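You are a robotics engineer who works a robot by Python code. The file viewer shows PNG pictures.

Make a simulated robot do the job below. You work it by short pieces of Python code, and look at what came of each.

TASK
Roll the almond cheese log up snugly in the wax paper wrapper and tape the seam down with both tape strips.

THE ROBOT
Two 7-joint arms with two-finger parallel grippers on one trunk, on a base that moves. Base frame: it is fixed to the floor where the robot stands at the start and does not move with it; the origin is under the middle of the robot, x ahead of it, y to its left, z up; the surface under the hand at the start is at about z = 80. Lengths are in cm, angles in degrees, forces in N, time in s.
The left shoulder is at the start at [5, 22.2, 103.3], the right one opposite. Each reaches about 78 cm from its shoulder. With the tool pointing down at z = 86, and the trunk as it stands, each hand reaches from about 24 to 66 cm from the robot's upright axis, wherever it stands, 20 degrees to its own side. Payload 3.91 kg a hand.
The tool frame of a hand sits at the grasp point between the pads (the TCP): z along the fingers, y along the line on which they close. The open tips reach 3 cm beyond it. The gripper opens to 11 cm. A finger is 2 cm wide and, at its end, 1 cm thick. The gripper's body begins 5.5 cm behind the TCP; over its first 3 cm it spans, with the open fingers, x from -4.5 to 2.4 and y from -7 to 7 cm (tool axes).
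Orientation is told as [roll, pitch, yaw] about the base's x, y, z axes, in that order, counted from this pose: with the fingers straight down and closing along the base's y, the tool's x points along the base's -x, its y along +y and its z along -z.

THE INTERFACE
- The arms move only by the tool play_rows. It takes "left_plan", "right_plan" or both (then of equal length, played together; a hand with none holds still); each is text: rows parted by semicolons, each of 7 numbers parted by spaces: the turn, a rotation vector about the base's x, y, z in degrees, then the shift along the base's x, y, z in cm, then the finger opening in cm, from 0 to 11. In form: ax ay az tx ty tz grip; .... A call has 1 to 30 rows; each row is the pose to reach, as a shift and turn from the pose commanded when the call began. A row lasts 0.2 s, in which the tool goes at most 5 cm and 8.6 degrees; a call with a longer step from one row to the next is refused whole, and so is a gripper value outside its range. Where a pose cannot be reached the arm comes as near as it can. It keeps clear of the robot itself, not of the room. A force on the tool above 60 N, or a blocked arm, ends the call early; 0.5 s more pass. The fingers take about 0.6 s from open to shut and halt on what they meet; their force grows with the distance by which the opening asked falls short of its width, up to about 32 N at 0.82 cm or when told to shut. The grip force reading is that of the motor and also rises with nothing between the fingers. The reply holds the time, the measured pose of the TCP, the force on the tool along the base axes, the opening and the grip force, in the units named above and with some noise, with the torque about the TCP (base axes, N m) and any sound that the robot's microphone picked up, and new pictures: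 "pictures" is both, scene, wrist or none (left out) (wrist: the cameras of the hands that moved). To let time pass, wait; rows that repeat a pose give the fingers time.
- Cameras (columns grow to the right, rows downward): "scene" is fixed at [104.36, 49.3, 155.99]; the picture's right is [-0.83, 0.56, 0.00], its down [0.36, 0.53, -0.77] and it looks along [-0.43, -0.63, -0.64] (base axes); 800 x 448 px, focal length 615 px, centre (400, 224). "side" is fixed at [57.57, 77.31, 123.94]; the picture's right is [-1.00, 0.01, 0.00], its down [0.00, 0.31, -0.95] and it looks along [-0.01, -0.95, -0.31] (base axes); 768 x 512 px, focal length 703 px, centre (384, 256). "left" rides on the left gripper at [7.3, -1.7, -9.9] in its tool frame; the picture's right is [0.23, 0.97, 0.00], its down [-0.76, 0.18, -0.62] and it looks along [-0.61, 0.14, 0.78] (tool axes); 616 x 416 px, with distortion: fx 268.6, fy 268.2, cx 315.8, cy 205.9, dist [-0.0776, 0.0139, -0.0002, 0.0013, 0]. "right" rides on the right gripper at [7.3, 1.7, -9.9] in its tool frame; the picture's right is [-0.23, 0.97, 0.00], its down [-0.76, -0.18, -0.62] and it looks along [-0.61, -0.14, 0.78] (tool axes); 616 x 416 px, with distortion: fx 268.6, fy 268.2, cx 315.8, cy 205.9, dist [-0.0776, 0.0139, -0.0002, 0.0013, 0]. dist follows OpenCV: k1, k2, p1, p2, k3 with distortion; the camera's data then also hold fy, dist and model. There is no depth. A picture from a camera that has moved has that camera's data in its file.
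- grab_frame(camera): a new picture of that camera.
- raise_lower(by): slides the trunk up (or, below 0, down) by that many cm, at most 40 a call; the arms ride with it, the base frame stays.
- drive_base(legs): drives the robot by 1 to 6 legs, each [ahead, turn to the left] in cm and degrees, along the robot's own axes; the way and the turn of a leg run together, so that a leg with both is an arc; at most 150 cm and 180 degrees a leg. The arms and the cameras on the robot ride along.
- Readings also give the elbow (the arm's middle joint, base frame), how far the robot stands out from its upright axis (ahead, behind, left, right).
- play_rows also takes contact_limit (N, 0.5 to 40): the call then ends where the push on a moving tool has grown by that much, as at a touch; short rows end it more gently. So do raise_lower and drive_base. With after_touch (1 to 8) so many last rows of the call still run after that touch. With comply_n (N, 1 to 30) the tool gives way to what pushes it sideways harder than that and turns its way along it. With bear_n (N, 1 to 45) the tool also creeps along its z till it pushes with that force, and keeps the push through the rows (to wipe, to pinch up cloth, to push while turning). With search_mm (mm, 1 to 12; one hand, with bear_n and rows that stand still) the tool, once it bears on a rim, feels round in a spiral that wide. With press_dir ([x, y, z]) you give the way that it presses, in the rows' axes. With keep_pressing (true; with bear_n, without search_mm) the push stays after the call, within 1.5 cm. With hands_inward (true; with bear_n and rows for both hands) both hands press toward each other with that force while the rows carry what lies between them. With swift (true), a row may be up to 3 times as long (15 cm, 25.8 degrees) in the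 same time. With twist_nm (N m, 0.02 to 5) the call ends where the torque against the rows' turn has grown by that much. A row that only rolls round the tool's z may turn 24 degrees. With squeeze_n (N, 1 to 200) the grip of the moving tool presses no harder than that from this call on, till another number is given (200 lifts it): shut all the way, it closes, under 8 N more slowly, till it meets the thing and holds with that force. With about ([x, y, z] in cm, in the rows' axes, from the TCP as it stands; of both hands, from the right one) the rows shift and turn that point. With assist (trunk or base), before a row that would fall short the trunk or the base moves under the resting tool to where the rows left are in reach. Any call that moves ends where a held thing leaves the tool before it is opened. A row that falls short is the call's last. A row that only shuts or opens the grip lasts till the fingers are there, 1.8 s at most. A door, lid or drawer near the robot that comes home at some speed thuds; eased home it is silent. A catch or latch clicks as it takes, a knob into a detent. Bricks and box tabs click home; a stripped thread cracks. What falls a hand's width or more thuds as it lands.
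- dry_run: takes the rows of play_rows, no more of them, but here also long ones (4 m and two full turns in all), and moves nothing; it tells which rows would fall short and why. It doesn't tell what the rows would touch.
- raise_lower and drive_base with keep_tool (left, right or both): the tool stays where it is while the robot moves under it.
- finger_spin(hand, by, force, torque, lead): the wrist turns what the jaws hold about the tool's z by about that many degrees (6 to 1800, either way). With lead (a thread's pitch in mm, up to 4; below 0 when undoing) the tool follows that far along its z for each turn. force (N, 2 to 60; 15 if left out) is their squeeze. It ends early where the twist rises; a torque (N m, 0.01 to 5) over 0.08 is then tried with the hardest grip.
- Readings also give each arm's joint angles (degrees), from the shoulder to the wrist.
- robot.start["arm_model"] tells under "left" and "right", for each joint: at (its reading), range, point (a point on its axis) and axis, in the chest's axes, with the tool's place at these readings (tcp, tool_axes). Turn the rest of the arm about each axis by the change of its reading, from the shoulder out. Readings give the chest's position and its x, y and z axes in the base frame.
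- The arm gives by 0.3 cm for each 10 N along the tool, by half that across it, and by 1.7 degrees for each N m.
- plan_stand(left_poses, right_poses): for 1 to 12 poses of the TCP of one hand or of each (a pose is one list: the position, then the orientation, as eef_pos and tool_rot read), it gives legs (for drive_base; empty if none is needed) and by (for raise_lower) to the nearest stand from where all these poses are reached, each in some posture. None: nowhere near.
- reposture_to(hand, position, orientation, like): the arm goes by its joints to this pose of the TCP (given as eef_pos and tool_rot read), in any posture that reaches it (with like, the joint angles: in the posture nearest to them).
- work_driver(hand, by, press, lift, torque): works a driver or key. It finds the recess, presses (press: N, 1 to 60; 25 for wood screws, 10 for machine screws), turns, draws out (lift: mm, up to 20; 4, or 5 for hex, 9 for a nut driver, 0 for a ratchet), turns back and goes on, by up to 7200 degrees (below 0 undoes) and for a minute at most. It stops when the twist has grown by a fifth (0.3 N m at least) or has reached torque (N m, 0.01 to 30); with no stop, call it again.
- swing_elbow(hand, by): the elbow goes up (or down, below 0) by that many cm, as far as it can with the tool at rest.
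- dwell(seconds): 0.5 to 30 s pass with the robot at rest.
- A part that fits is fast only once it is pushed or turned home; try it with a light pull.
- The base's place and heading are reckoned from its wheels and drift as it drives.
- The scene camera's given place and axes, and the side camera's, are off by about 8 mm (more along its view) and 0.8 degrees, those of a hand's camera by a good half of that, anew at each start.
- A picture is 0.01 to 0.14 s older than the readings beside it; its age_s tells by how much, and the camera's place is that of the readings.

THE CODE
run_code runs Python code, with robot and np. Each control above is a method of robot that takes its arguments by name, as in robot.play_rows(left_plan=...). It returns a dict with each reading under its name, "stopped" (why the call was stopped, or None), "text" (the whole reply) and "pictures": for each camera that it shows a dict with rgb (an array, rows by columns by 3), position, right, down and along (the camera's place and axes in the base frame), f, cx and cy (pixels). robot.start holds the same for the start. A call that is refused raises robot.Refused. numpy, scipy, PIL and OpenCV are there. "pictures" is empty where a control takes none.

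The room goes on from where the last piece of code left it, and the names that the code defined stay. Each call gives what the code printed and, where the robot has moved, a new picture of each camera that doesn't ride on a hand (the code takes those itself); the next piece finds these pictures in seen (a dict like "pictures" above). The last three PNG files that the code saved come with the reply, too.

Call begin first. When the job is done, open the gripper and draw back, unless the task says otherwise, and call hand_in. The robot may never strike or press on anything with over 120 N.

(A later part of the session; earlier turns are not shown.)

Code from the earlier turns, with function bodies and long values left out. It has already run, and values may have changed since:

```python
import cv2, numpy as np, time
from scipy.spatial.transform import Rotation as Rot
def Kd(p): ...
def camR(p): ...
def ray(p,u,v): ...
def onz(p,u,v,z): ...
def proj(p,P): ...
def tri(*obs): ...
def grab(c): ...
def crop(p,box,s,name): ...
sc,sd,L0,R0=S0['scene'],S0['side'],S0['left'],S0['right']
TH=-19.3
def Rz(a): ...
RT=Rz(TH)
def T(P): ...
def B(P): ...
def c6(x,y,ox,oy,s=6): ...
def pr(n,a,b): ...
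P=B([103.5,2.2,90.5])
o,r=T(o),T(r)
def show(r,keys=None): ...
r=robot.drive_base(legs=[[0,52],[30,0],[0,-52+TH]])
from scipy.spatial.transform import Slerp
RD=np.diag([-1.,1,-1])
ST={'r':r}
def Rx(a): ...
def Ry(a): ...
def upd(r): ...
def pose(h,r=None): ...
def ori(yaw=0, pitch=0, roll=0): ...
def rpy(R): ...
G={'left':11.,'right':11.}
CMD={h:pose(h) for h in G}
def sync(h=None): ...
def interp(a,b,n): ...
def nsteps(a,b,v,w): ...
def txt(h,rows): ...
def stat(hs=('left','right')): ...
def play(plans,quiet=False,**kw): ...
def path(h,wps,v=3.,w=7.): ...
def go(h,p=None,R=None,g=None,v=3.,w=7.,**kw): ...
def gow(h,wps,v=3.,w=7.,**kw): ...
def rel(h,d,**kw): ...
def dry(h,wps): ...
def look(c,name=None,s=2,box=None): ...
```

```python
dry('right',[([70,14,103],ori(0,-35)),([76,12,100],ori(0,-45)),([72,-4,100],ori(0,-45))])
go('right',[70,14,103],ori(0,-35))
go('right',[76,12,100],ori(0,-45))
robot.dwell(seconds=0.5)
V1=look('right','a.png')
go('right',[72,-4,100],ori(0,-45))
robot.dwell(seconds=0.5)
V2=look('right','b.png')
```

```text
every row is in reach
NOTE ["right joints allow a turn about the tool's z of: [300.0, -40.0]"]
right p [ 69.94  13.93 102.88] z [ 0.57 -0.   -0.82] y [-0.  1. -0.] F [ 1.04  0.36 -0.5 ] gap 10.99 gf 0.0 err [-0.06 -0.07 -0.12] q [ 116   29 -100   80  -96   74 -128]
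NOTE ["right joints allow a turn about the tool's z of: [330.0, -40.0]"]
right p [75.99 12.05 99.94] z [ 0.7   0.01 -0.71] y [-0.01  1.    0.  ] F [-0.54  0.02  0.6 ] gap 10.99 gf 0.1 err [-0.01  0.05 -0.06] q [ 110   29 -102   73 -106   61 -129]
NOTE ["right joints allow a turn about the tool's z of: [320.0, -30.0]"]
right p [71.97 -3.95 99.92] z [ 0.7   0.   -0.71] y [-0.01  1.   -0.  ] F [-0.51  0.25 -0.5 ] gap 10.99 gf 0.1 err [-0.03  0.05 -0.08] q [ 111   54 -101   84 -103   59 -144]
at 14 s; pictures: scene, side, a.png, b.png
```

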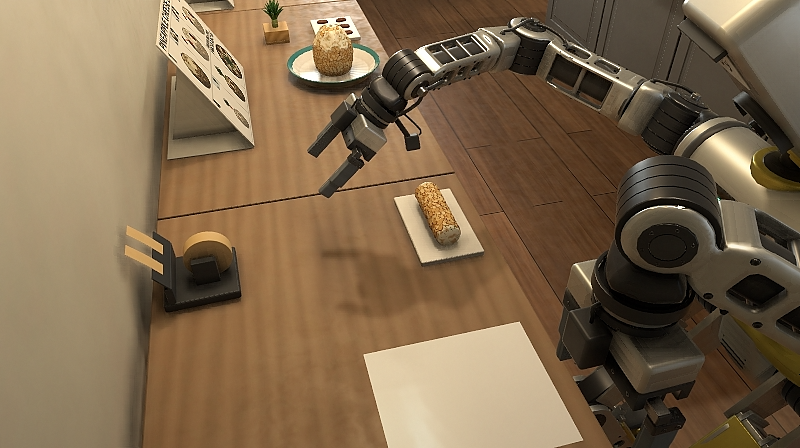

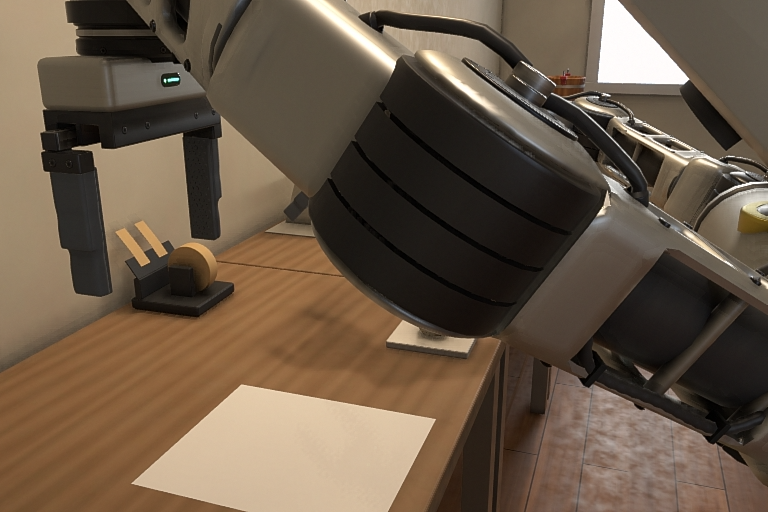

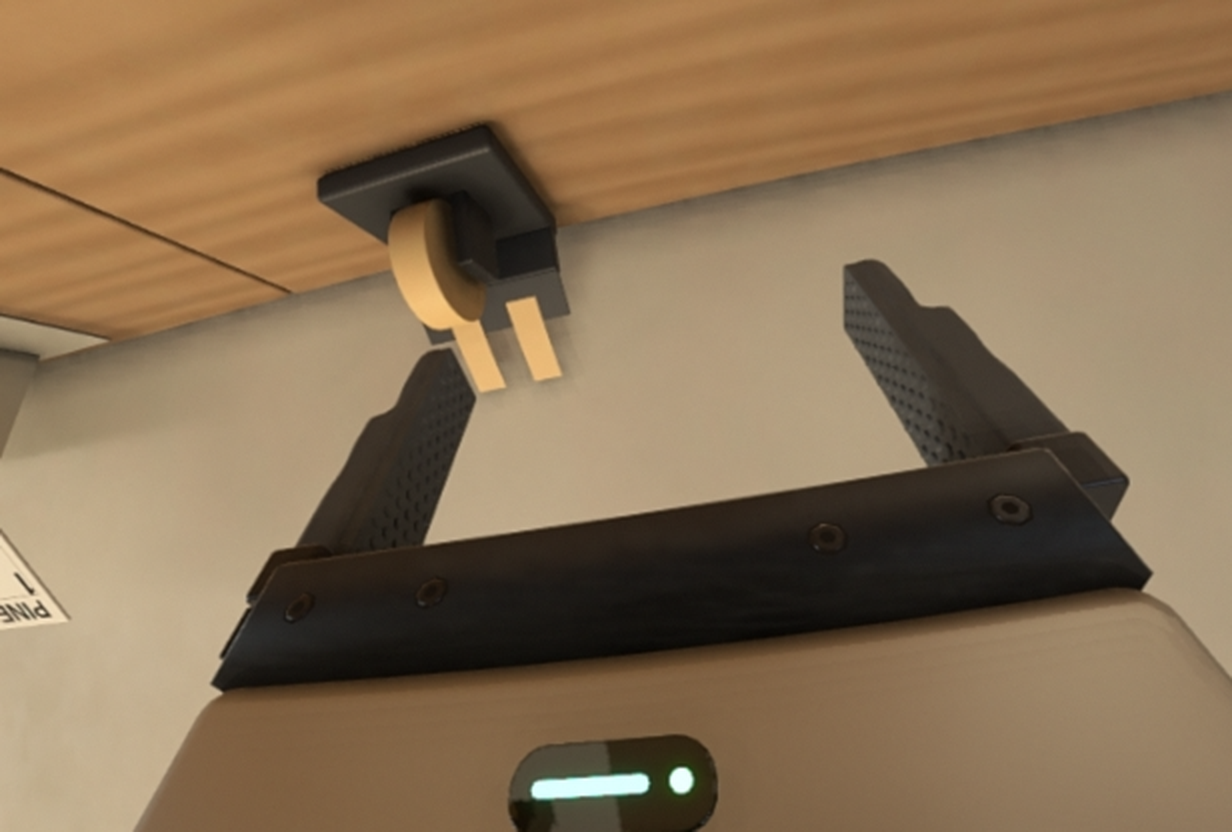

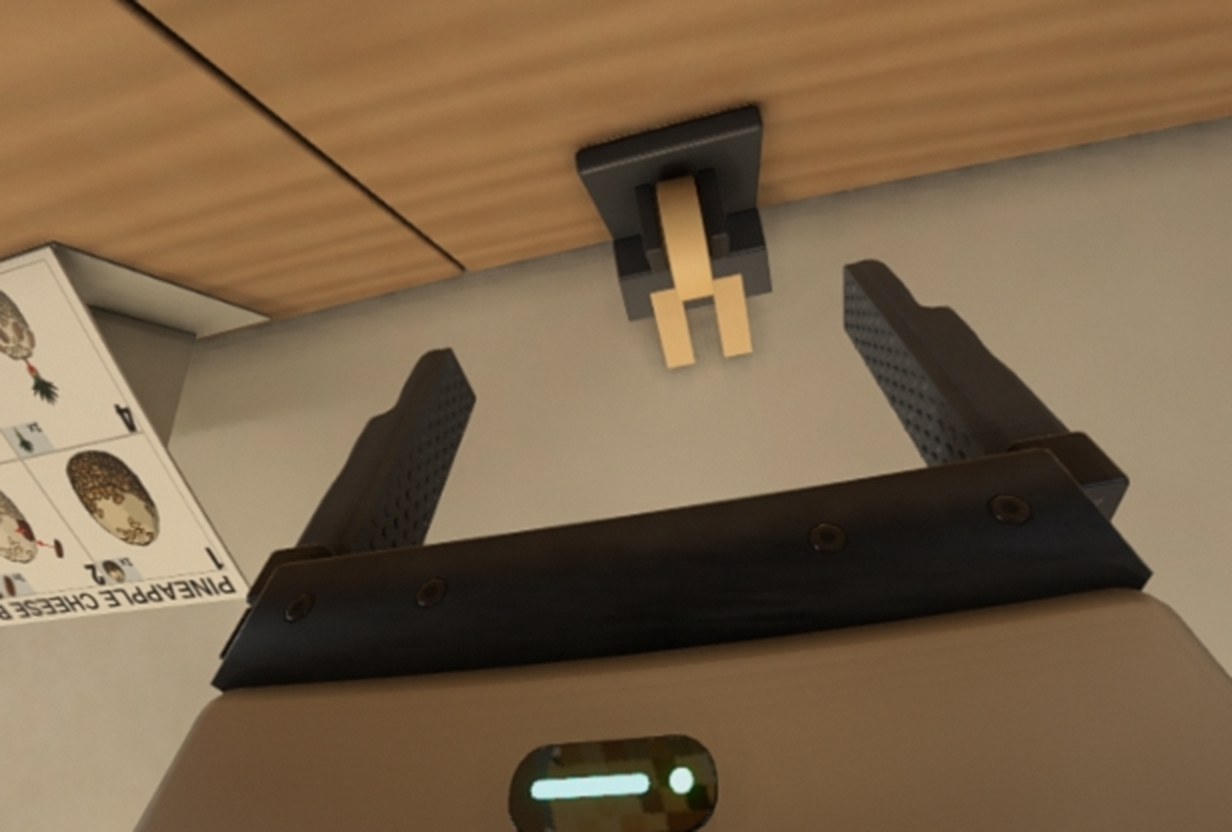

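```python
def h2(x,y,s=2): return ((x+.5)/s-.5,(y+.5)/s-.5)
for n,a,b in [('s1 top L',(562,376),(751,352)),('s1 top R',(535,381),(724,358)),('s1 bot L',(534,297),(741,274)),('s2 top L',(506,387),(694,362)),('s2 top R',(481,392),(668,368)),('base FL',(488,124),(759,104)),('base FR',(321,178),(577,149))]:
    X,e=tri((V1,*h2(*a)),(V2,*h2(*b))); print(n,T(X),e)
fw=[T(onz(sd,*uv,0)) for uv in [(590,236),(767,250)]]; print(fw)
o,rr=ray(sd,503,20); o,rr=T(o),T(rr); print(o+rr*(fw[0][1]-1.5-o[1])/rr[1])
crop(seen['side'],(440,0,640,130),5,'a.png')
crop(sd,(0,0,400,400),3,'b.png')
```

```text
s1 top L [106.56   2.28  92.29] [0.02, 0.02]
s1 top R [106.57  -0.1   92.31] [0.07, 0.07]
s1 bot L [101.78   2.24  86.86] [0.01, 0.01]
s2 top L [106.65  -2.74  92.24] [0.02, 0.02]
s2 top R [106.79  -5.11  92.26] [0.03, 0.03]
base FL [90.53  4.21 80.29] [0.03, 0.03]
base FR [91.36 -7.61 79.87] [0.09, 0.09]
[array([  42.68, -342.68,    0.  ]), array([ -55.92, -346.33,    0.  ])]
[ 103.38 -344.18  126.43]
at 14 s; pictures: a.png, b.png
```

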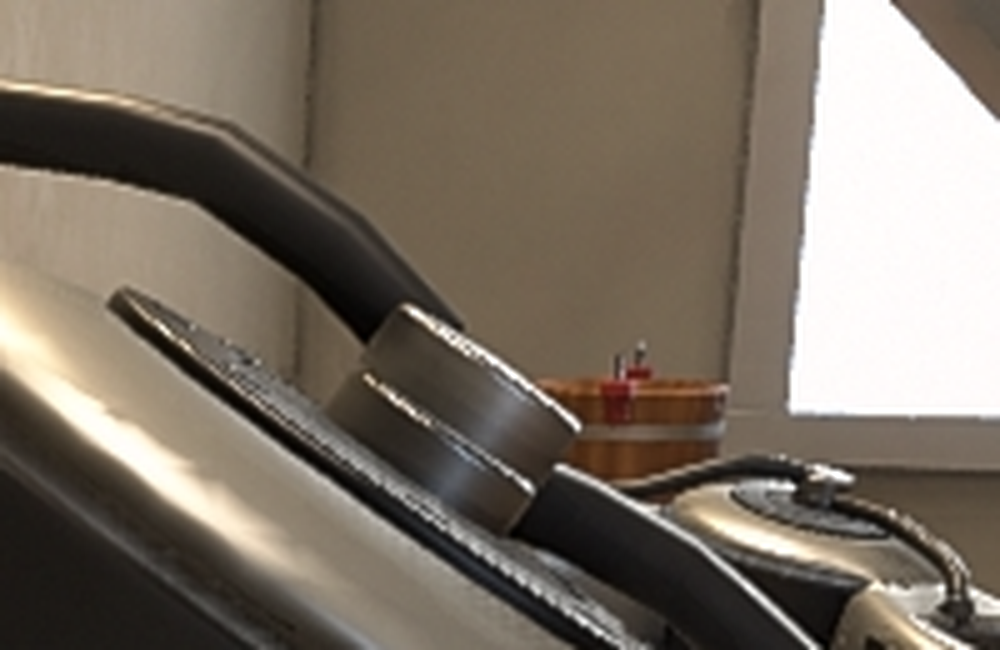

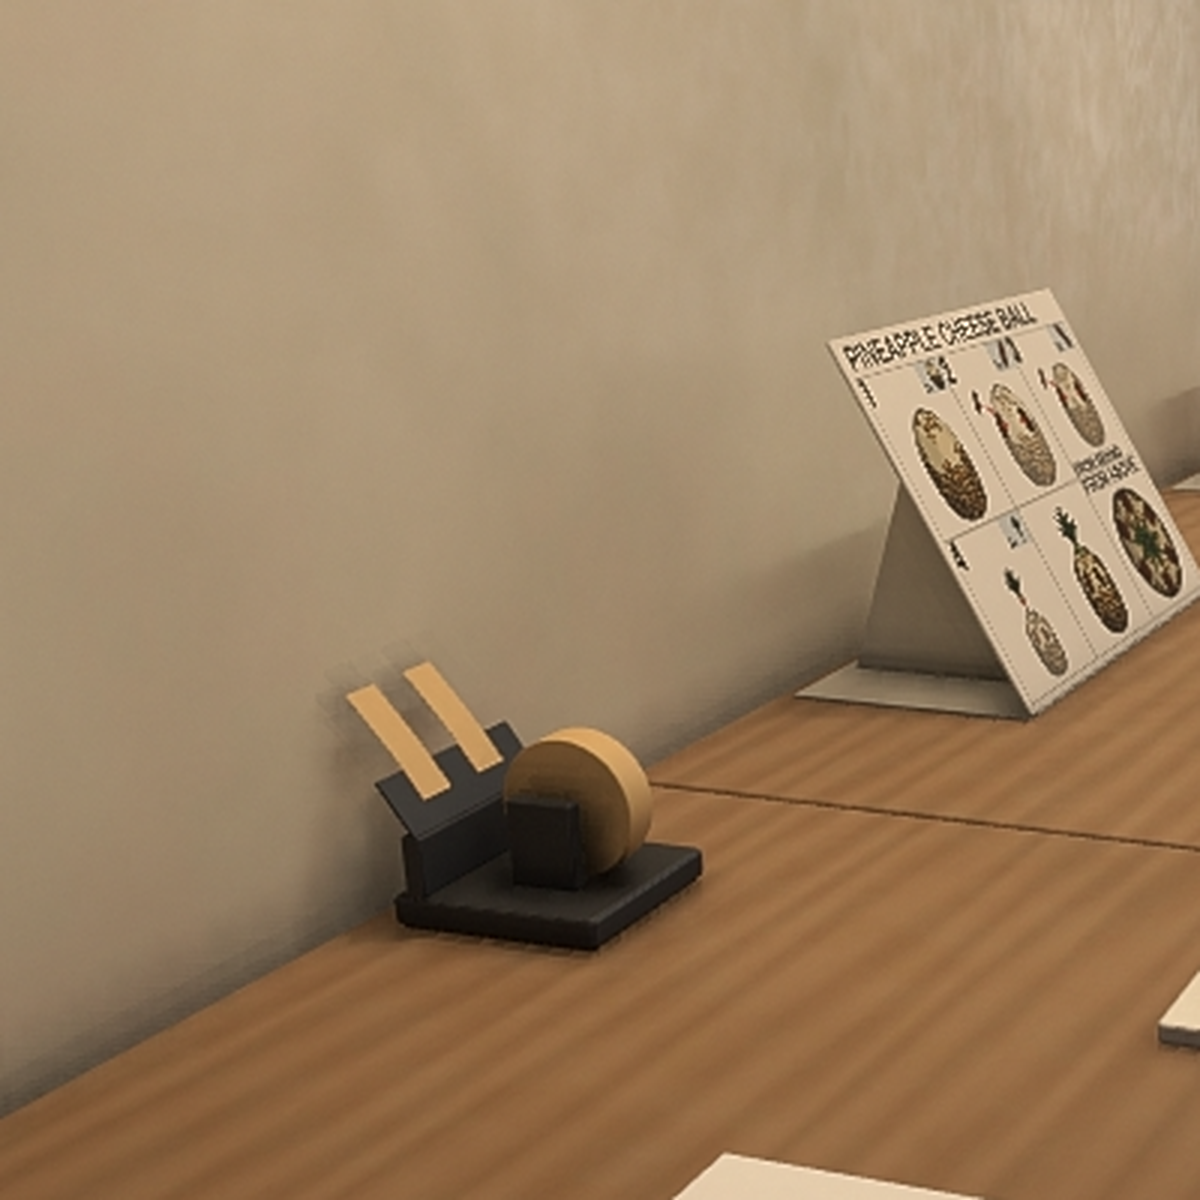

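```python
gow('right',[([60,2,100],ori(-20,-10)),([52.3,0,97],ori(-90))])
robot.dwell(seconds=0.5)
V3=look('right','a.png')
go('right',[52.3,-5,93],ori(-90))
robot.dwell(seconds=0.5)
V4=look('right','b.png')
```

```text
NOTE ["right joints allow a turn about the tool's z of: [230.0, -120.0]"]
right p [52.42 -0.06 96.96] z [ 0. -0. -1.] y [ 1. -0.  0.] F [-0.12 -0.25  0.7 ] gap 10.99 gf 0.0 err [ 0.12 -0.06 -0.04] q [ 121   58 -106  102  -72   97  -47]
NOTE ["right joints allow a turn about the tool's z of: [230.0, -110.0]"]
right p [52.26 -5.01 92.92] z [ 0.  0. -1.] y [1. 0. 0.] F [ 0.29 -0.22  0.5 ] gap 10.99 gf 0.1 err [-0.04 -0.01 -0.08] q [ 117   65 -108  102  -78   94  -54]
at 19 s; pictures: scene, side, a.png, b.png
```

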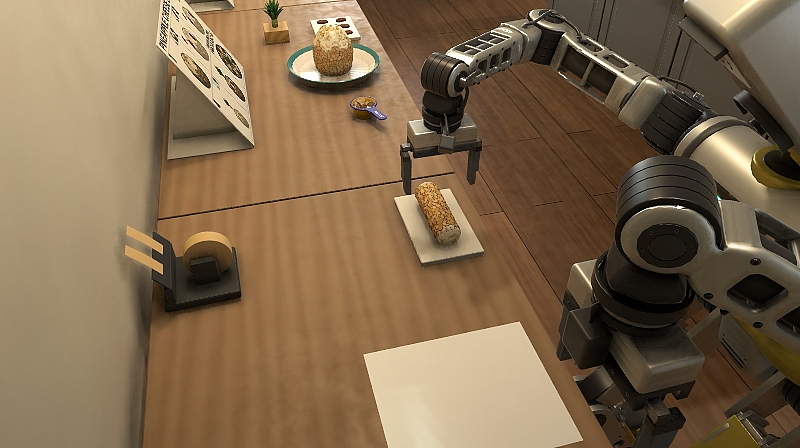

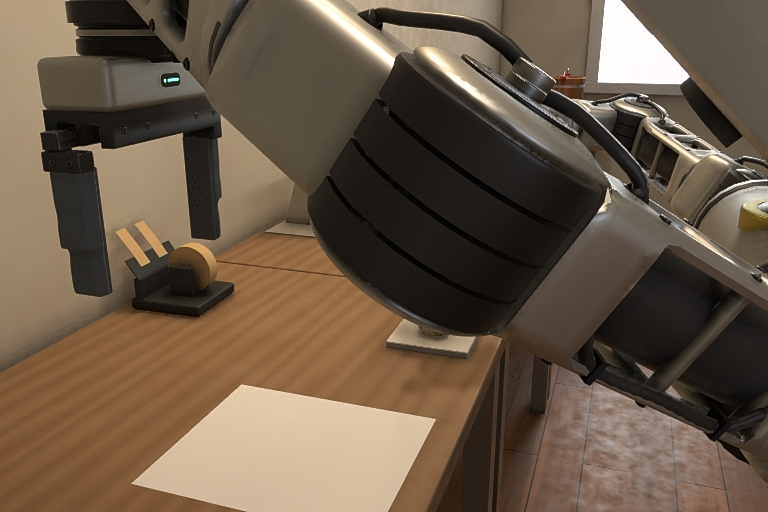

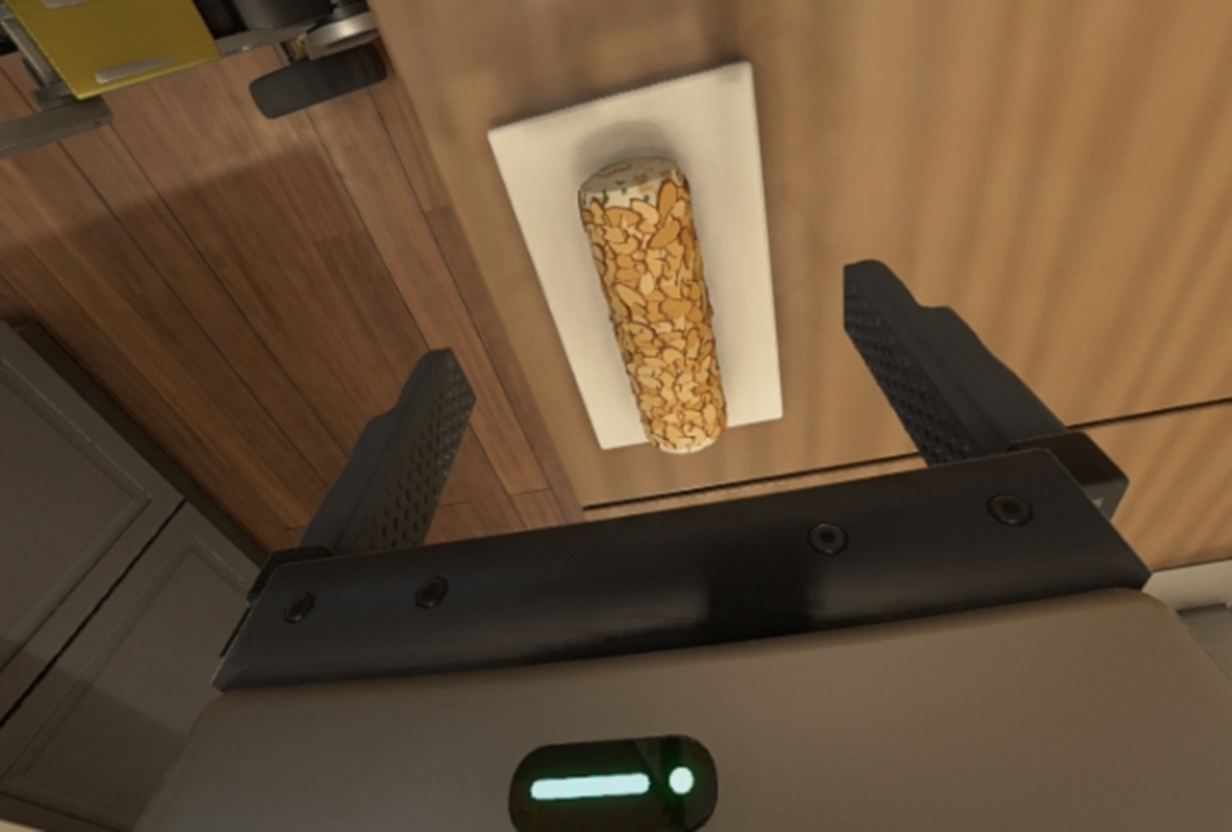

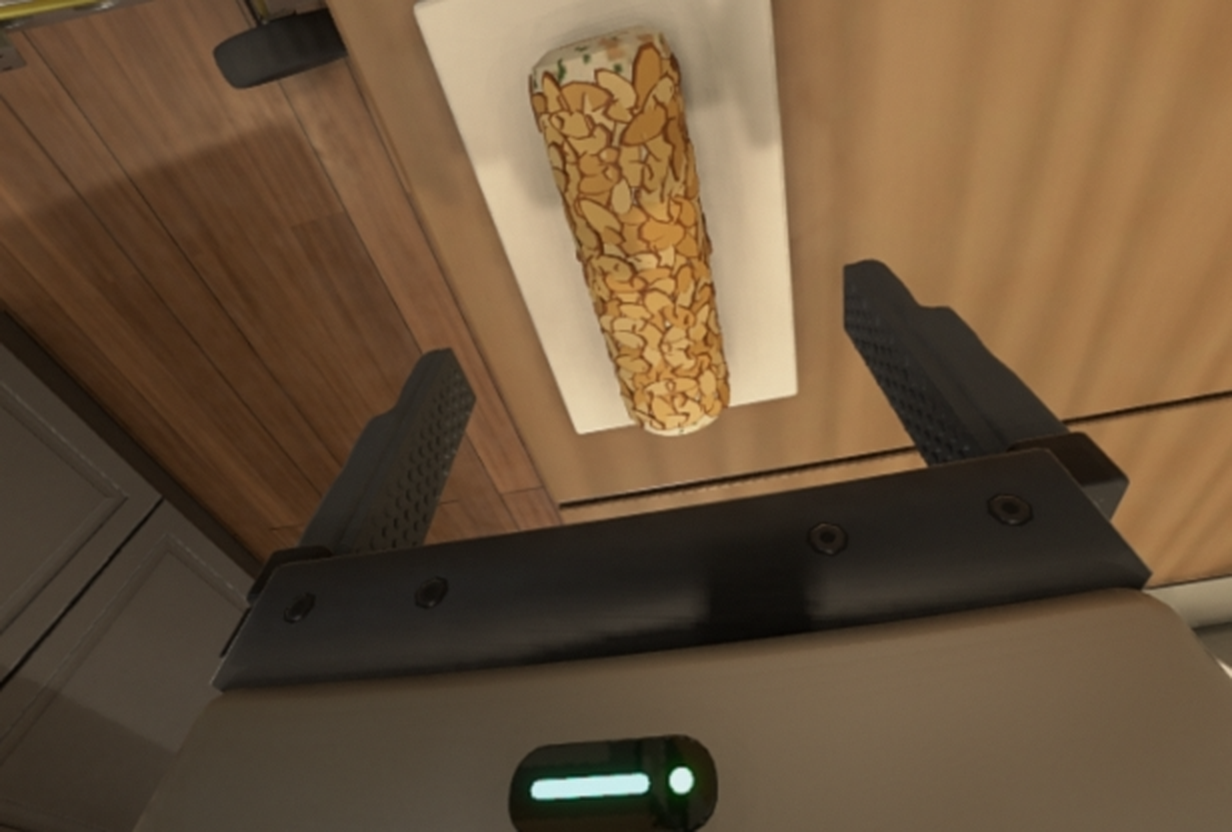

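```python
def fitcyl(obs,x0,fixr=None,fixz=None):
    # obs: list of (pic,u,v) silhouette points; axis: u=a+b*(v-v0), z
    from scipy.optimize import least_squares
    rs=[(T(ray(p,u,v)[0]),T(ray(p,u,v)[1])) for p,u,v in obs]
    v0=x0[4]
    def f(x):
        c=np.array([x[0],v0,fixz if fixz else x[2]]);d=np.array([x[1],1,0]);d/=np.linalg.norm(d)
        o=[]
        for oo,r in rs:
            n=np.cross(r,d);n/=np.linalg.norm(n);o.append(abs((oo-c)@n)-(fixr if fixr else x[3]))
        return np.array(o)
    s=least_squares(f,x0[:4]);return s.x,np.round(f(s.x),2)
obs=[(V3,*h2(*q)) for q in [(580,205),(610,310),(642,420),(688,180),(710,300),(727,420)]]+[(V4,*h2(*q)) for q in [(531,95),(577,250),(625,405),(680,70),(708,240),(730,400)]]
print(fitcyl(obs,[52.3,0,83,2.3,-5],fixz=82.9))
for n,a,b in [('board near L',(490,132),(414,3)),('board near R',(603,449),(580,434)),('board far R',(781,417),(797,394)),('table joint',(585,508),(562,506))]:
    X,e=tri((V3,*h2(*a)),(V4,*h2(*b))); print(n,T(X),e,T(onz(V3,*h2(*a),80.6)))
print(T(onz(V3,*h2(632,192),85.1)),T(onz(V3,*h2(690,453),85.1)),T(onz(V4,*h2(603,45),85.1)),T(onz(V4,*h2(680,435),85.1)))
go('right',[52,12,93],ori(-90),0)
go('right',[52,12,85.5],v=2)
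r=go('right',[52,12,81.5],v=0.25,contact_limit=3)
rel('right',[0,0,4])
```

```text
(array([ 52.5 ,   0.  , 181.13,   2.42]), array([ 0.03,  0.03,  0.  , -0.08,  0.03, -0.08, -0.02,  0.  , -0.04,  0.04,  0.08,  0.  ]))
board near L [46.72  4.13 80.86] [0.02, 0.02] [46.62  4.1  80.6 ]
board near R [ 45.97 -17.73  78.31] [0.03, 0.03] [ 46.59 -15.75  80.6 ]
board far R [ 58.16 -14.68  81.85] [0.09, 0.09] [ 58.3  -15.69  80.6 ]
table joint [ 42.41 -24.9   77.12] [0.02, 0.02] [ 43.76 -21.13  80.6 ]
[52.54  1.22 85.1 ] [ 52.46 -13.21  85.1 ] [52.87  1.54 85.1 ] [ 52.43 -13.23  85.1 ]
NOTE ["right joints allow a turn about the tool's z of: [220.0, -140.0]"]
right p [52.03 11.84 92.93] z [ 0.01 -0.   -1.  ] y [ 1.   -0.    0.01] F [ 0.06  0.44 -1.1 ] gap 0.0 gf 23.2 err [ 0.03 -0.16 -0.07] q [ 116   42 -106  106  -72   87  -29]
NOTE ["right joints allow a turn about the tool's z of: [210.0, -140.0]"]
right p [52.   11.86 85.44] z [ 0.01 -0.   -1.  ] y [ 1.   -0.    0.01] F [-0.49  0.78 -0.6 ] gap 0.0 gf 23.1 err [ 0.   -0.14 -0.06] q [ 108   42 -111  108  -80   78  -27]
NOTE ["right joints allow a turn about the tool's z of: [200.0, -140.0]", "stopped in row 12 (right hand): the force on the tool changed by as much as was asked; the commanded pose now lies on the row's line, as far along as the tool got"]
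STOPPED stopped in row 12 (right hand): the force on the tool changed by as much as was asked; the commanded pose now lies on the row's line, as far along as the tool got
right p [52.07 11.98 82.98] z [ 0.01 -0.   -1.  ] y [1.   0.   0.01] F [ 0.13 -0.38  0.1 ] gap 0.0 gf 23.9 err [0. 0. 0.] q [ 106   42 -112  108  -82   76  -26]
NOTE ["right joints allow a turn about the tool's z of: [210.0, -140.0]"]
right p [52.07 12.   87.23] z [ 0.01 -0.   -1.  ] y [1.   0.   0.01] F [-1.14 -0.08  1.1 ] gap 0.0 gf 22.9 err [0.   0.02 0.25] q [ 110   42 -109  108  -78   80  -27]
at 26 s; pictures: scene, side
```

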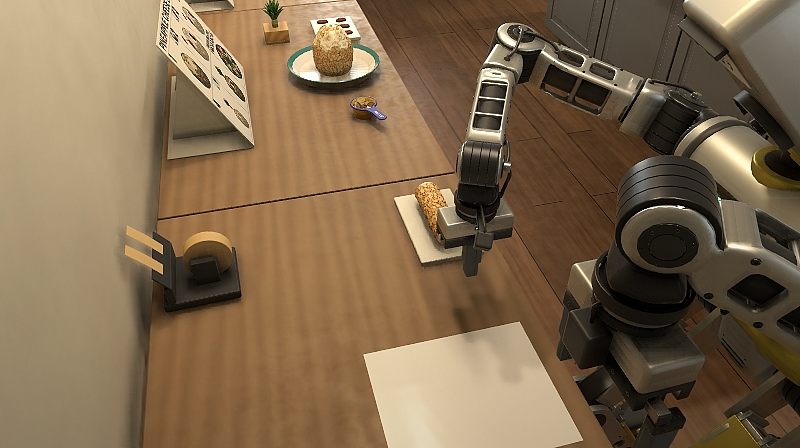

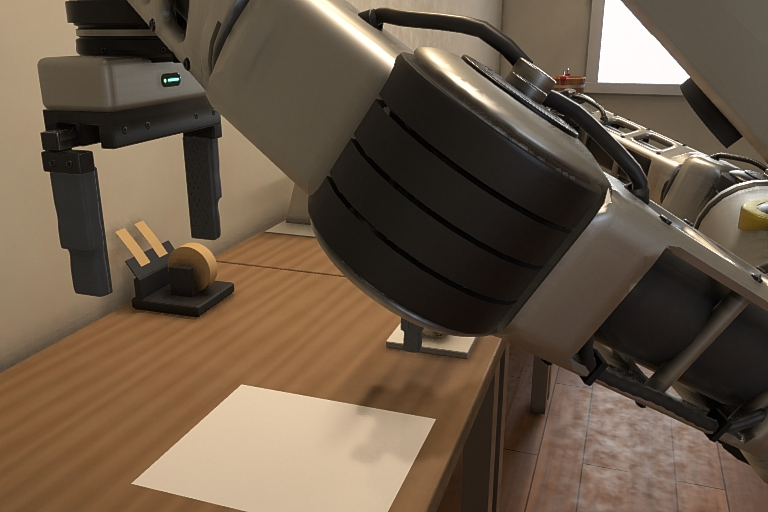

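```python
ZT=80.0
AM=robot.start['arm_model']
def fk(h,q,r=None,pts=False):
    r=r or ST['r']; m=AM[h]
    R=np.eye(3);t=np.zeros(3);P=[]
    for i in range(7):
        pt=np.array(m['point'][i]);ax=np.array(m['axis'][i]);ax=ax/np.linalg.norm(ax)
        P.append(R@pt+t)
        Ri=Rot.from_rotvec(ax*np.radians(q[i]-m['at'][i])).as_matrix()
        t=t+R@(pt-Ri@pt);R=R@Ri
    p=R@np.array(m['tcp'])+t;Rt=R@np.array(m['tool_axes']).T
    C=np.array(r['chest axes']).T;c=np.array(r['chest position'])
    if pts: return np.array([T(C@x+c) for x in P+[p]])
    return T(C@p+c),RT.T@C@Rt
from scipy.optimize import least_squares
def ik(h,p,R,q0,r=None,margin=3,w=0.002):
    rg=np.array(AM[h]['range']);q0=np.clip(np.array(q0,float),rg[:,0]+margin+.01,rg[:,1]-margin-.01)
    def f(q):
        a,b=fk(h,q,r);return np.r_[a-p,Rot.from_matrix(b@R.T).as_rotvec()*30,(q-q0)*w]
    s=least_squares(f,q0,bounds=(rg[:,0]+margin,rg[:,1]-margin),max_nfev=60)
    return s.x,np.linalg.norm(s.fun[:6])
print(fk('right',ST['r']['right_joint angles'])[0],pose('right')[0])
go('right',[52,20,96],g=11)
go('right',[59,38,101])
robot.dwell(seconds=0.5)
V5=look('right','a.png')
```

```text
[52.06 12.   87.18] [52.07 12.   87.23]
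NOTE ["right joints allow a turn about the tool's z of: [220.0, -150.0]"]
right p [51.78 19.91 96.04] z [-0. -0. -1.] y [ 1. -0. -0.] F [ 0.25 -0.12  0.6 ] gap 11.0 gf 0.1 err [-0.22 -0.09  0.04] q [ 117   28 -102   98  -67   88  -22]
NOTE ["right joints allow a turn about the tool's z of: [210.0, -130.0]"]
right p [ 58.89  38.05 101.05] z [-0.01 -0.   -1.  ] y [ 1.   -0.   -0.01] F [0.28 0.42 0.2 ] gap 11.0 gf 0.0 err [-0.11  0.05  0.05] q [113 -17 -98  34 -65 101 -38]
at 30 s; pictures: scene, side, a.png
```

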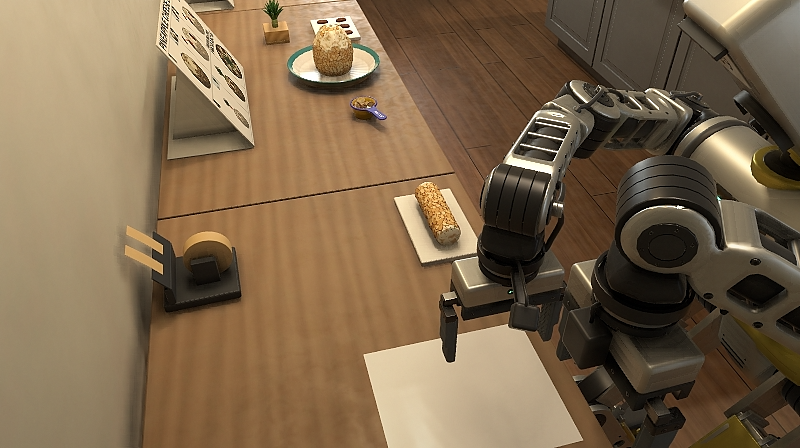

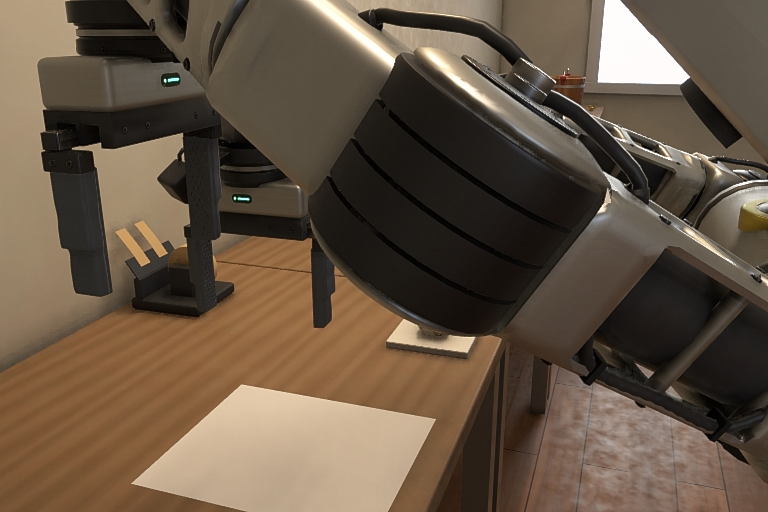

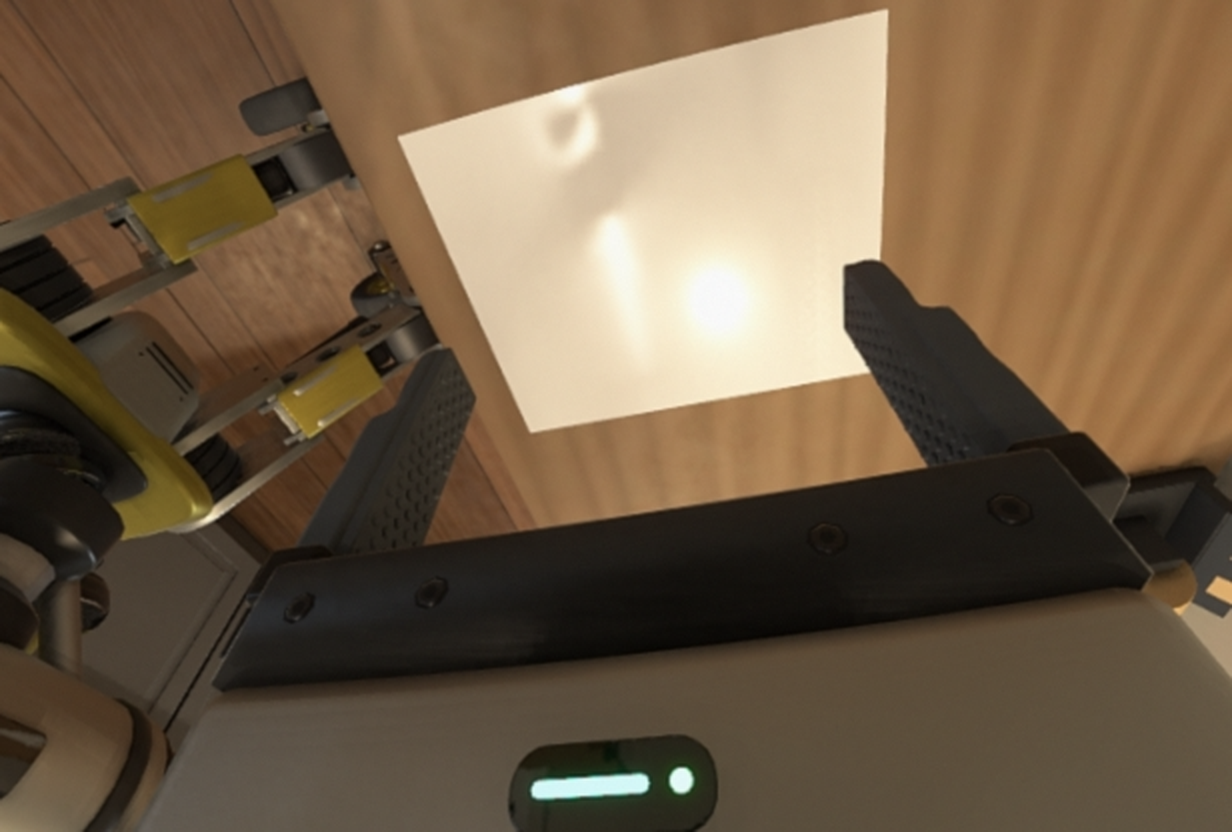

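```python
for q in [(398,137),(888,9),(530,433),(865,374),(270,2),(520,530)]: print(T(onz(V5,*h2(*q),80.05)))
gow('right',[([54,20,97],),([52.5,-5.8,93],)])
rng=np.random.default_rng(0)
def iks(h,p,R,n=25):
    rg=np.array(AM[h]['range']);out=[]
    for i in range(n):
        q,e=ik(h,np.array(p,float),R,rng.uniform(rg[:,0],rg[:,1]),margin=8)
        if e<0.1:
            P=fk(h,q,pts=True); out.append((q,P[3]))
    out.sort(key=lambda x:x[0][6])
    for q,e in out: print(np.round(q).astype(int),'elbow',e)
iks('left',[55,52,93],ori(-90,0,-40),30)
print(ori(-90,0,-40))
```

```text
[46.84 42.48 80.05]
[72.5  42.37 80.05]
[46.65 20.76 80.05]
[71.76 20.54 80.05]
[43.54 49.82 80.05]
[41.65  9.89 80.05]
NOTE ["right joints allow a turn about the tool's z of: [230.0, -110.0]"]
right p [52.36 -5.81 93.02] z [ 0.  0. -1.] y [ 1. -0.  0.] F [-0.45  0.37 -0.3 ] gap 11.0 gf 0.1 err [-0.14 -0.01  0.02] q [ 117   66 -108  101  -78   95  -56]
[ 128  -15  135   94 -108  -95 -149] elbow [ 38.41  44.39 120.39]
[ 128  -15  135   94 -108  -94 -148] elbow [ 38.39  44.43 120.43]
[ 131  -12  139   94 -111  -91 -147] elbow [ 37.88  45.62 121.49]
[ 131  -12  139   94 -111  -91 -147] elbow [ 37.88  45.62 121.49]
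[-58 120  54  94 143 -66 -73] elbow [ 28.78  75.77 111.05]
[ 63  58 -45  94 111 -91 -55] elbow [30.41 75.1  97.08]
[  54   50  -28   94  103 -100  -52] elbow [31.55 72.89 93.14]
[  50   44  -19   94   97 -107  -51] elbow [32.49 70.81 90.73]
[  50   44  -19   94   97 -107  -51] elbow [32.49 70.81 90.74]
[128 -15 135  94  72  95  32] elbow [ 38.41  44.39 120.39]
[128 -15 135  94  72  95  32] elbow [ 38.41  44.39 120.39]
[131 -12 139  94  69  91  33] elbow [ 37.88  45.62 121.49]
[131 -12 139  94  69  91  33] elbow [ 37.88  45.63 121.49]
[-37 139  15  94  -3  58  81] elbow [ 29.83  69.82 120.52]
[-48 125  38  94 -27  62  99] elbow [ 28.9   74.42 114.45]
[ 131   56 -139   94  -29   63  101] elbow [ 28.86  74.7  113.84]
[ 131   56 -139   94  -29   63  101] elbow [ 28.86  74.71 113.84]
[-56 120  52  94 -35  66 106] elbow [ 28.78  75.6  111.57]
[-58 120  54  94 -37  66 107] elbow [ 28.78  75.77 111.05]
[ 51  46 -21  94 -81 105 129] elbow [32.17 71.54 91.48]
[ 50  44 -19  94 -83 107 129] elbow [32.49 70.82 90.74]
[ 50  44 -19  94 -83 107 129] elbow [32.49 70.82 90.74]
[[-0.    1.    0.  ]
 [ 0.77  0.   -0.64]
 [-0.64 -0.   -0.77]]
at 33 s; pictures: scene, side
```

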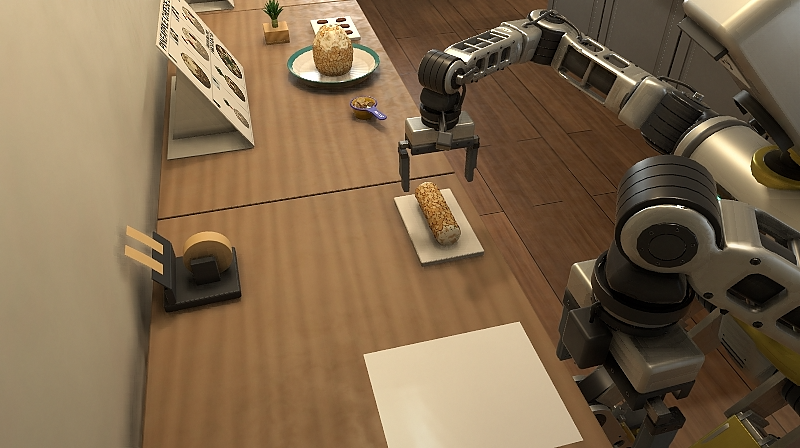

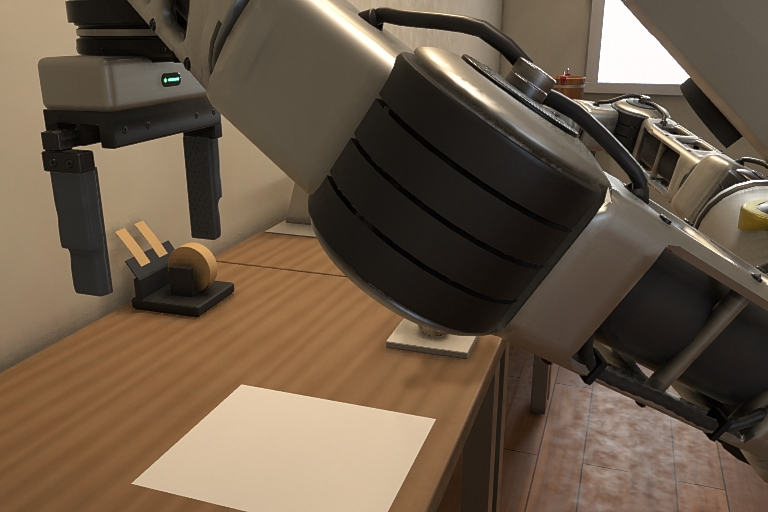

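```python
gow('left',[([56,56,106],ori(60)),([56,56,104],ori(150)),([56,56,102],ori(240)),([55,56,100],ori(270))])
dry('left',[([52,54,92],ori(-90,0,-45))])
go('left',[52,54,93],ori(-90,0,-45))
go('right',[52.5,-5.8,88],ori(-90),8,v=1.5)
go('right',[52.5,-5.8,84.8],v=0.8)
robot.dwell(seconds=0.5)
look('left','a.png');V6=look('right','b.png')
```

```text
NOTE ["left joints allow a turn about the tool's z of: [230.0, -120.0]"]
NOTE ["left joints allow a turn about the tool's z of: [300.0, -50.0]"]
left p [ 55.06  56.01 100.15] z [-0. -0. -1.] y [ 1. -0.  0.] F [0.82 0.08 0.1 ] gap 11.01 gf 0.0 err [0.06 0.01 0.15] q [ 135   47 -125   92  -61   90  125]
every row is in reach
NOTE ["left joints allow a turn about the tool's z of: [280.0, -70.0]"]
left p [52.13 53.94 93.1 ] z [ 0.   -0.71 -0.71] y [1. 0. 0.] F [-0.27  1.07 -0.2 ] gap 11.01 gf 0.1 err [ 0.13 -0.06  0.1 ] q [ 117   70 -118   98  -39   70  106]
NOTE ["right joints allow a turn about the tool's z of: [230.0, -110.0]"]
right p [52.38 -5.8  88.09] z [ 0.  0. -1.] y [1. 0. 0.] F [ 0.13 -0.38 -0.6 ] gap 8.02 gf 0.0 err [-0.12 -0.    0.09] q [ 112   67 -110  103  -82   88  -56]
NOTE ["right joints allow a turn about the tool's z of: [230.0, -110.0]"]
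right p [52.32 -5.89 84.69] z [-0.01  0.   -1.  ] y [ 1.   -0.   -0.01] F [ 0.03 -0.09 -0.7 ] gap 8.02 gf 0.1 err [-0.18 -0.09 -0.11] q [ 108   67 -111  103  -84   84  -56]
at 47 s; pictures: scene, side, a.png, b.png
```

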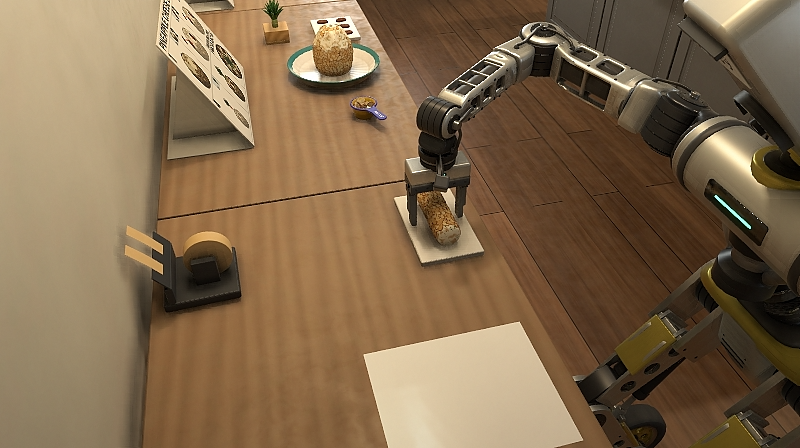

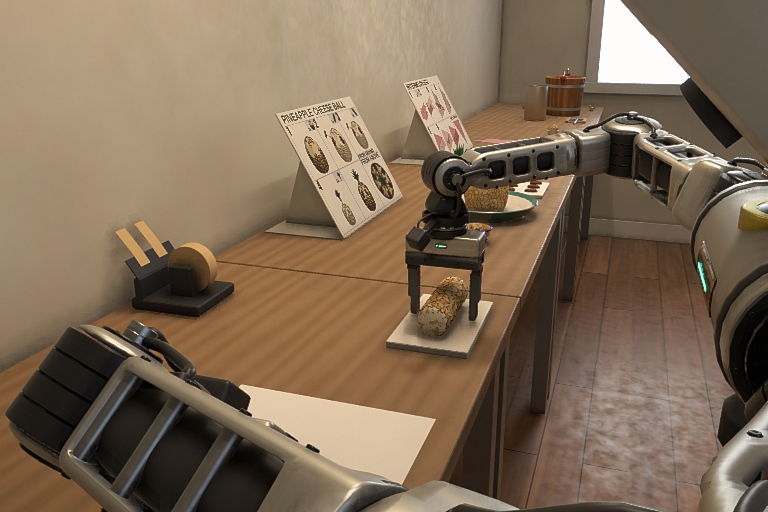

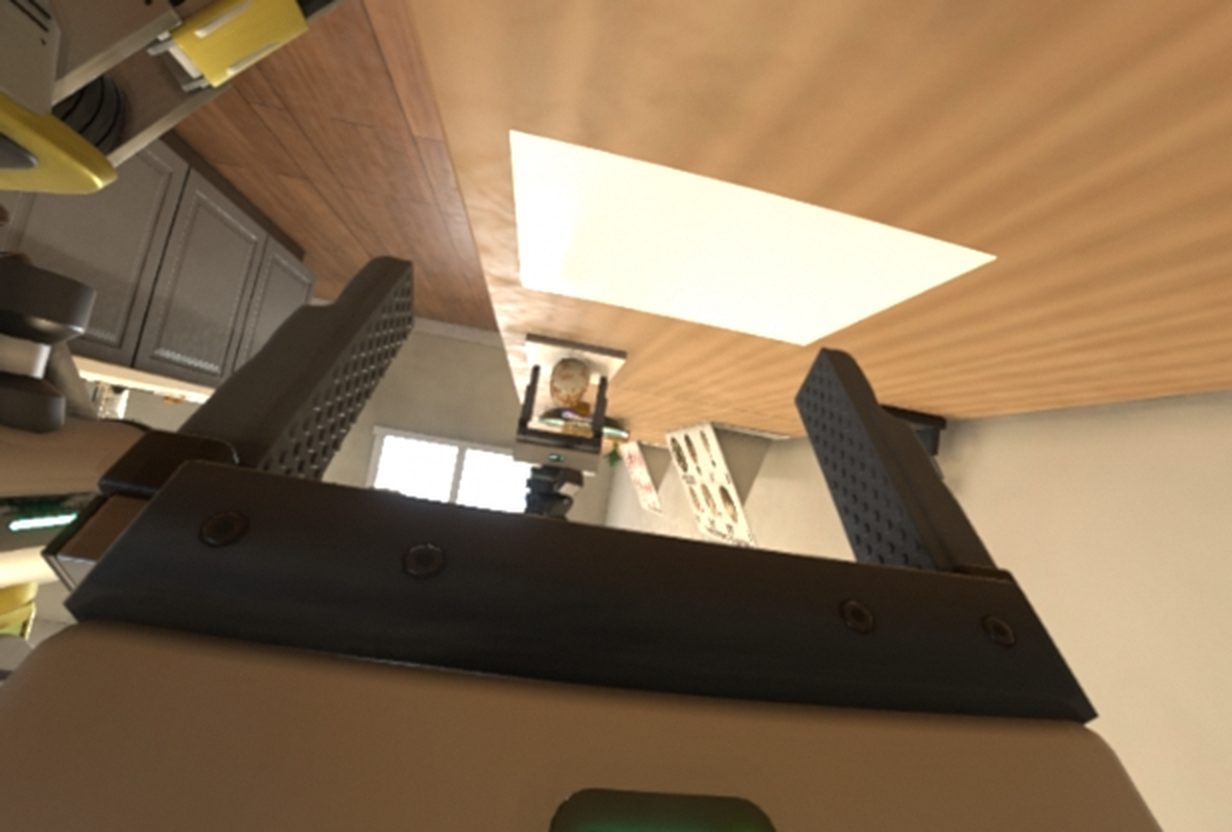

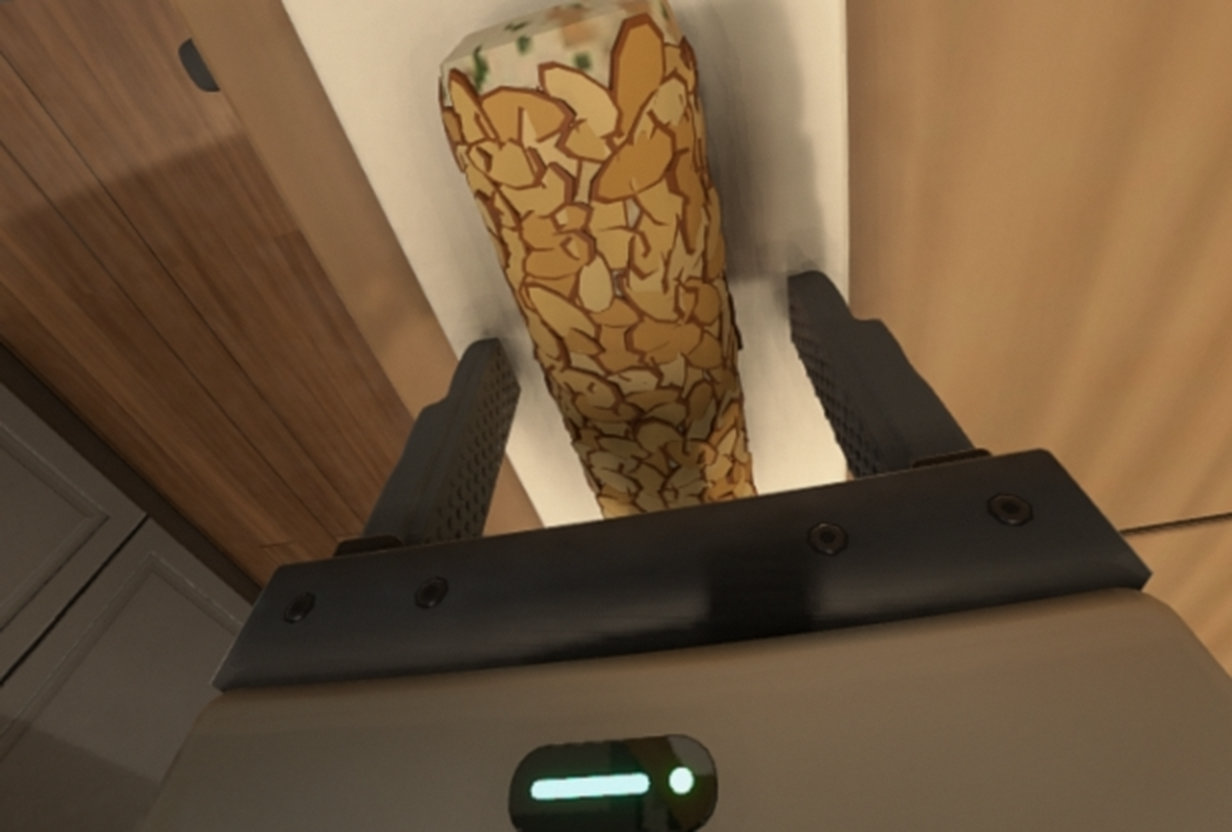

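```python
def grip(h,g,n=1,**kw):
    return play({h:[(CMD[h][0],CMD[h][1],g)]*n},**kw)
def wait(s=0.6,hs=()):
    r=upd(robot.dwell(seconds=s))
    if hs: stat(hs)
    return r
wait(1.5,['right'])
grip('right',5.6)
grip('right',0,squeeze_n=7)
wait(1,['right'])
rel('right',[0,0,3],v=0.6)
wait(1.5,['right'])
look('left','a.png',4,(200,120,400,280));V6=look('right','b.png')
```

```text
right p [52.32 -5.89 84.66] z [-0.01  0.   -1.  ] y [ 1.   -0.   -0.01] F [ 0.39 -0.5   0.8 ] gap 8.02 gf 0.0 err [-0.18 -0.09 -0.14] q [ 108   67 -111  103  -84   84  -56]
NOTE ["right joints allow a turn about the tool's z of: [230.0, -110.0]"]
right p [52.32 -5.89 84.66] z [-0.01  0.   -1.  ] y [ 1.   -0.   -0.01] F [-0.29  0.22  0.1 ] gap 5.61 gf 0.2 err [-0.18 -0.09 -0.14] q [ 108   67 -111  103  -84   84  -56]
NOTE ["right joints allow a turn about the tool's z of: [230.0, -110.0]"]
right p [52.31 -5.89 84.66] z [-0.01  0.   -1.  ] y [ 1.   -0.   -0.01] F [0.41 0.04 0.3 ] gap 4.97 gf 8.7 err [-0.19 -0.09 -0.14] q [ 108   67 -111  103  -84   84  -56]
right p [52.31 -5.89 84.66] z [-0.01  0.   -1.  ] y [ 1.   -0.   -0.01] F [-1.07 -0.27  0.7 ] gap 4.97 gf 8.3 err [-0.19 -0.09 -0.14] q [ 108   67 -111  103  -84   84  -56]
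NOTE ["right joints allow a turn about the tool's z of: [230.0, -110.0]"]
right p [52.37 -5.68 87.81] z [-0.01  0.   -1.  ] y [ 1.   -0.   -0.01] F [ 0.57 -0.12 -3.8 ] gap 4.97 gf 8.3 err [-0.13  0.12  0.01] q [ 112   67 -111  102  -81   88  -56]
right p [52.37 -5.67 87.79] z [-0.01  0.   -1.  ] y [ 1.   -0.   -0.01] F [ 0.54 -0.02 -2.2 ] gap 4.97 gf 8.5 err [-0.13  0.13 -0.01] q [ 112   67 -111  102  -81   88  -56]
at 54 s; pictures: scene, side, a.png, b.png
```

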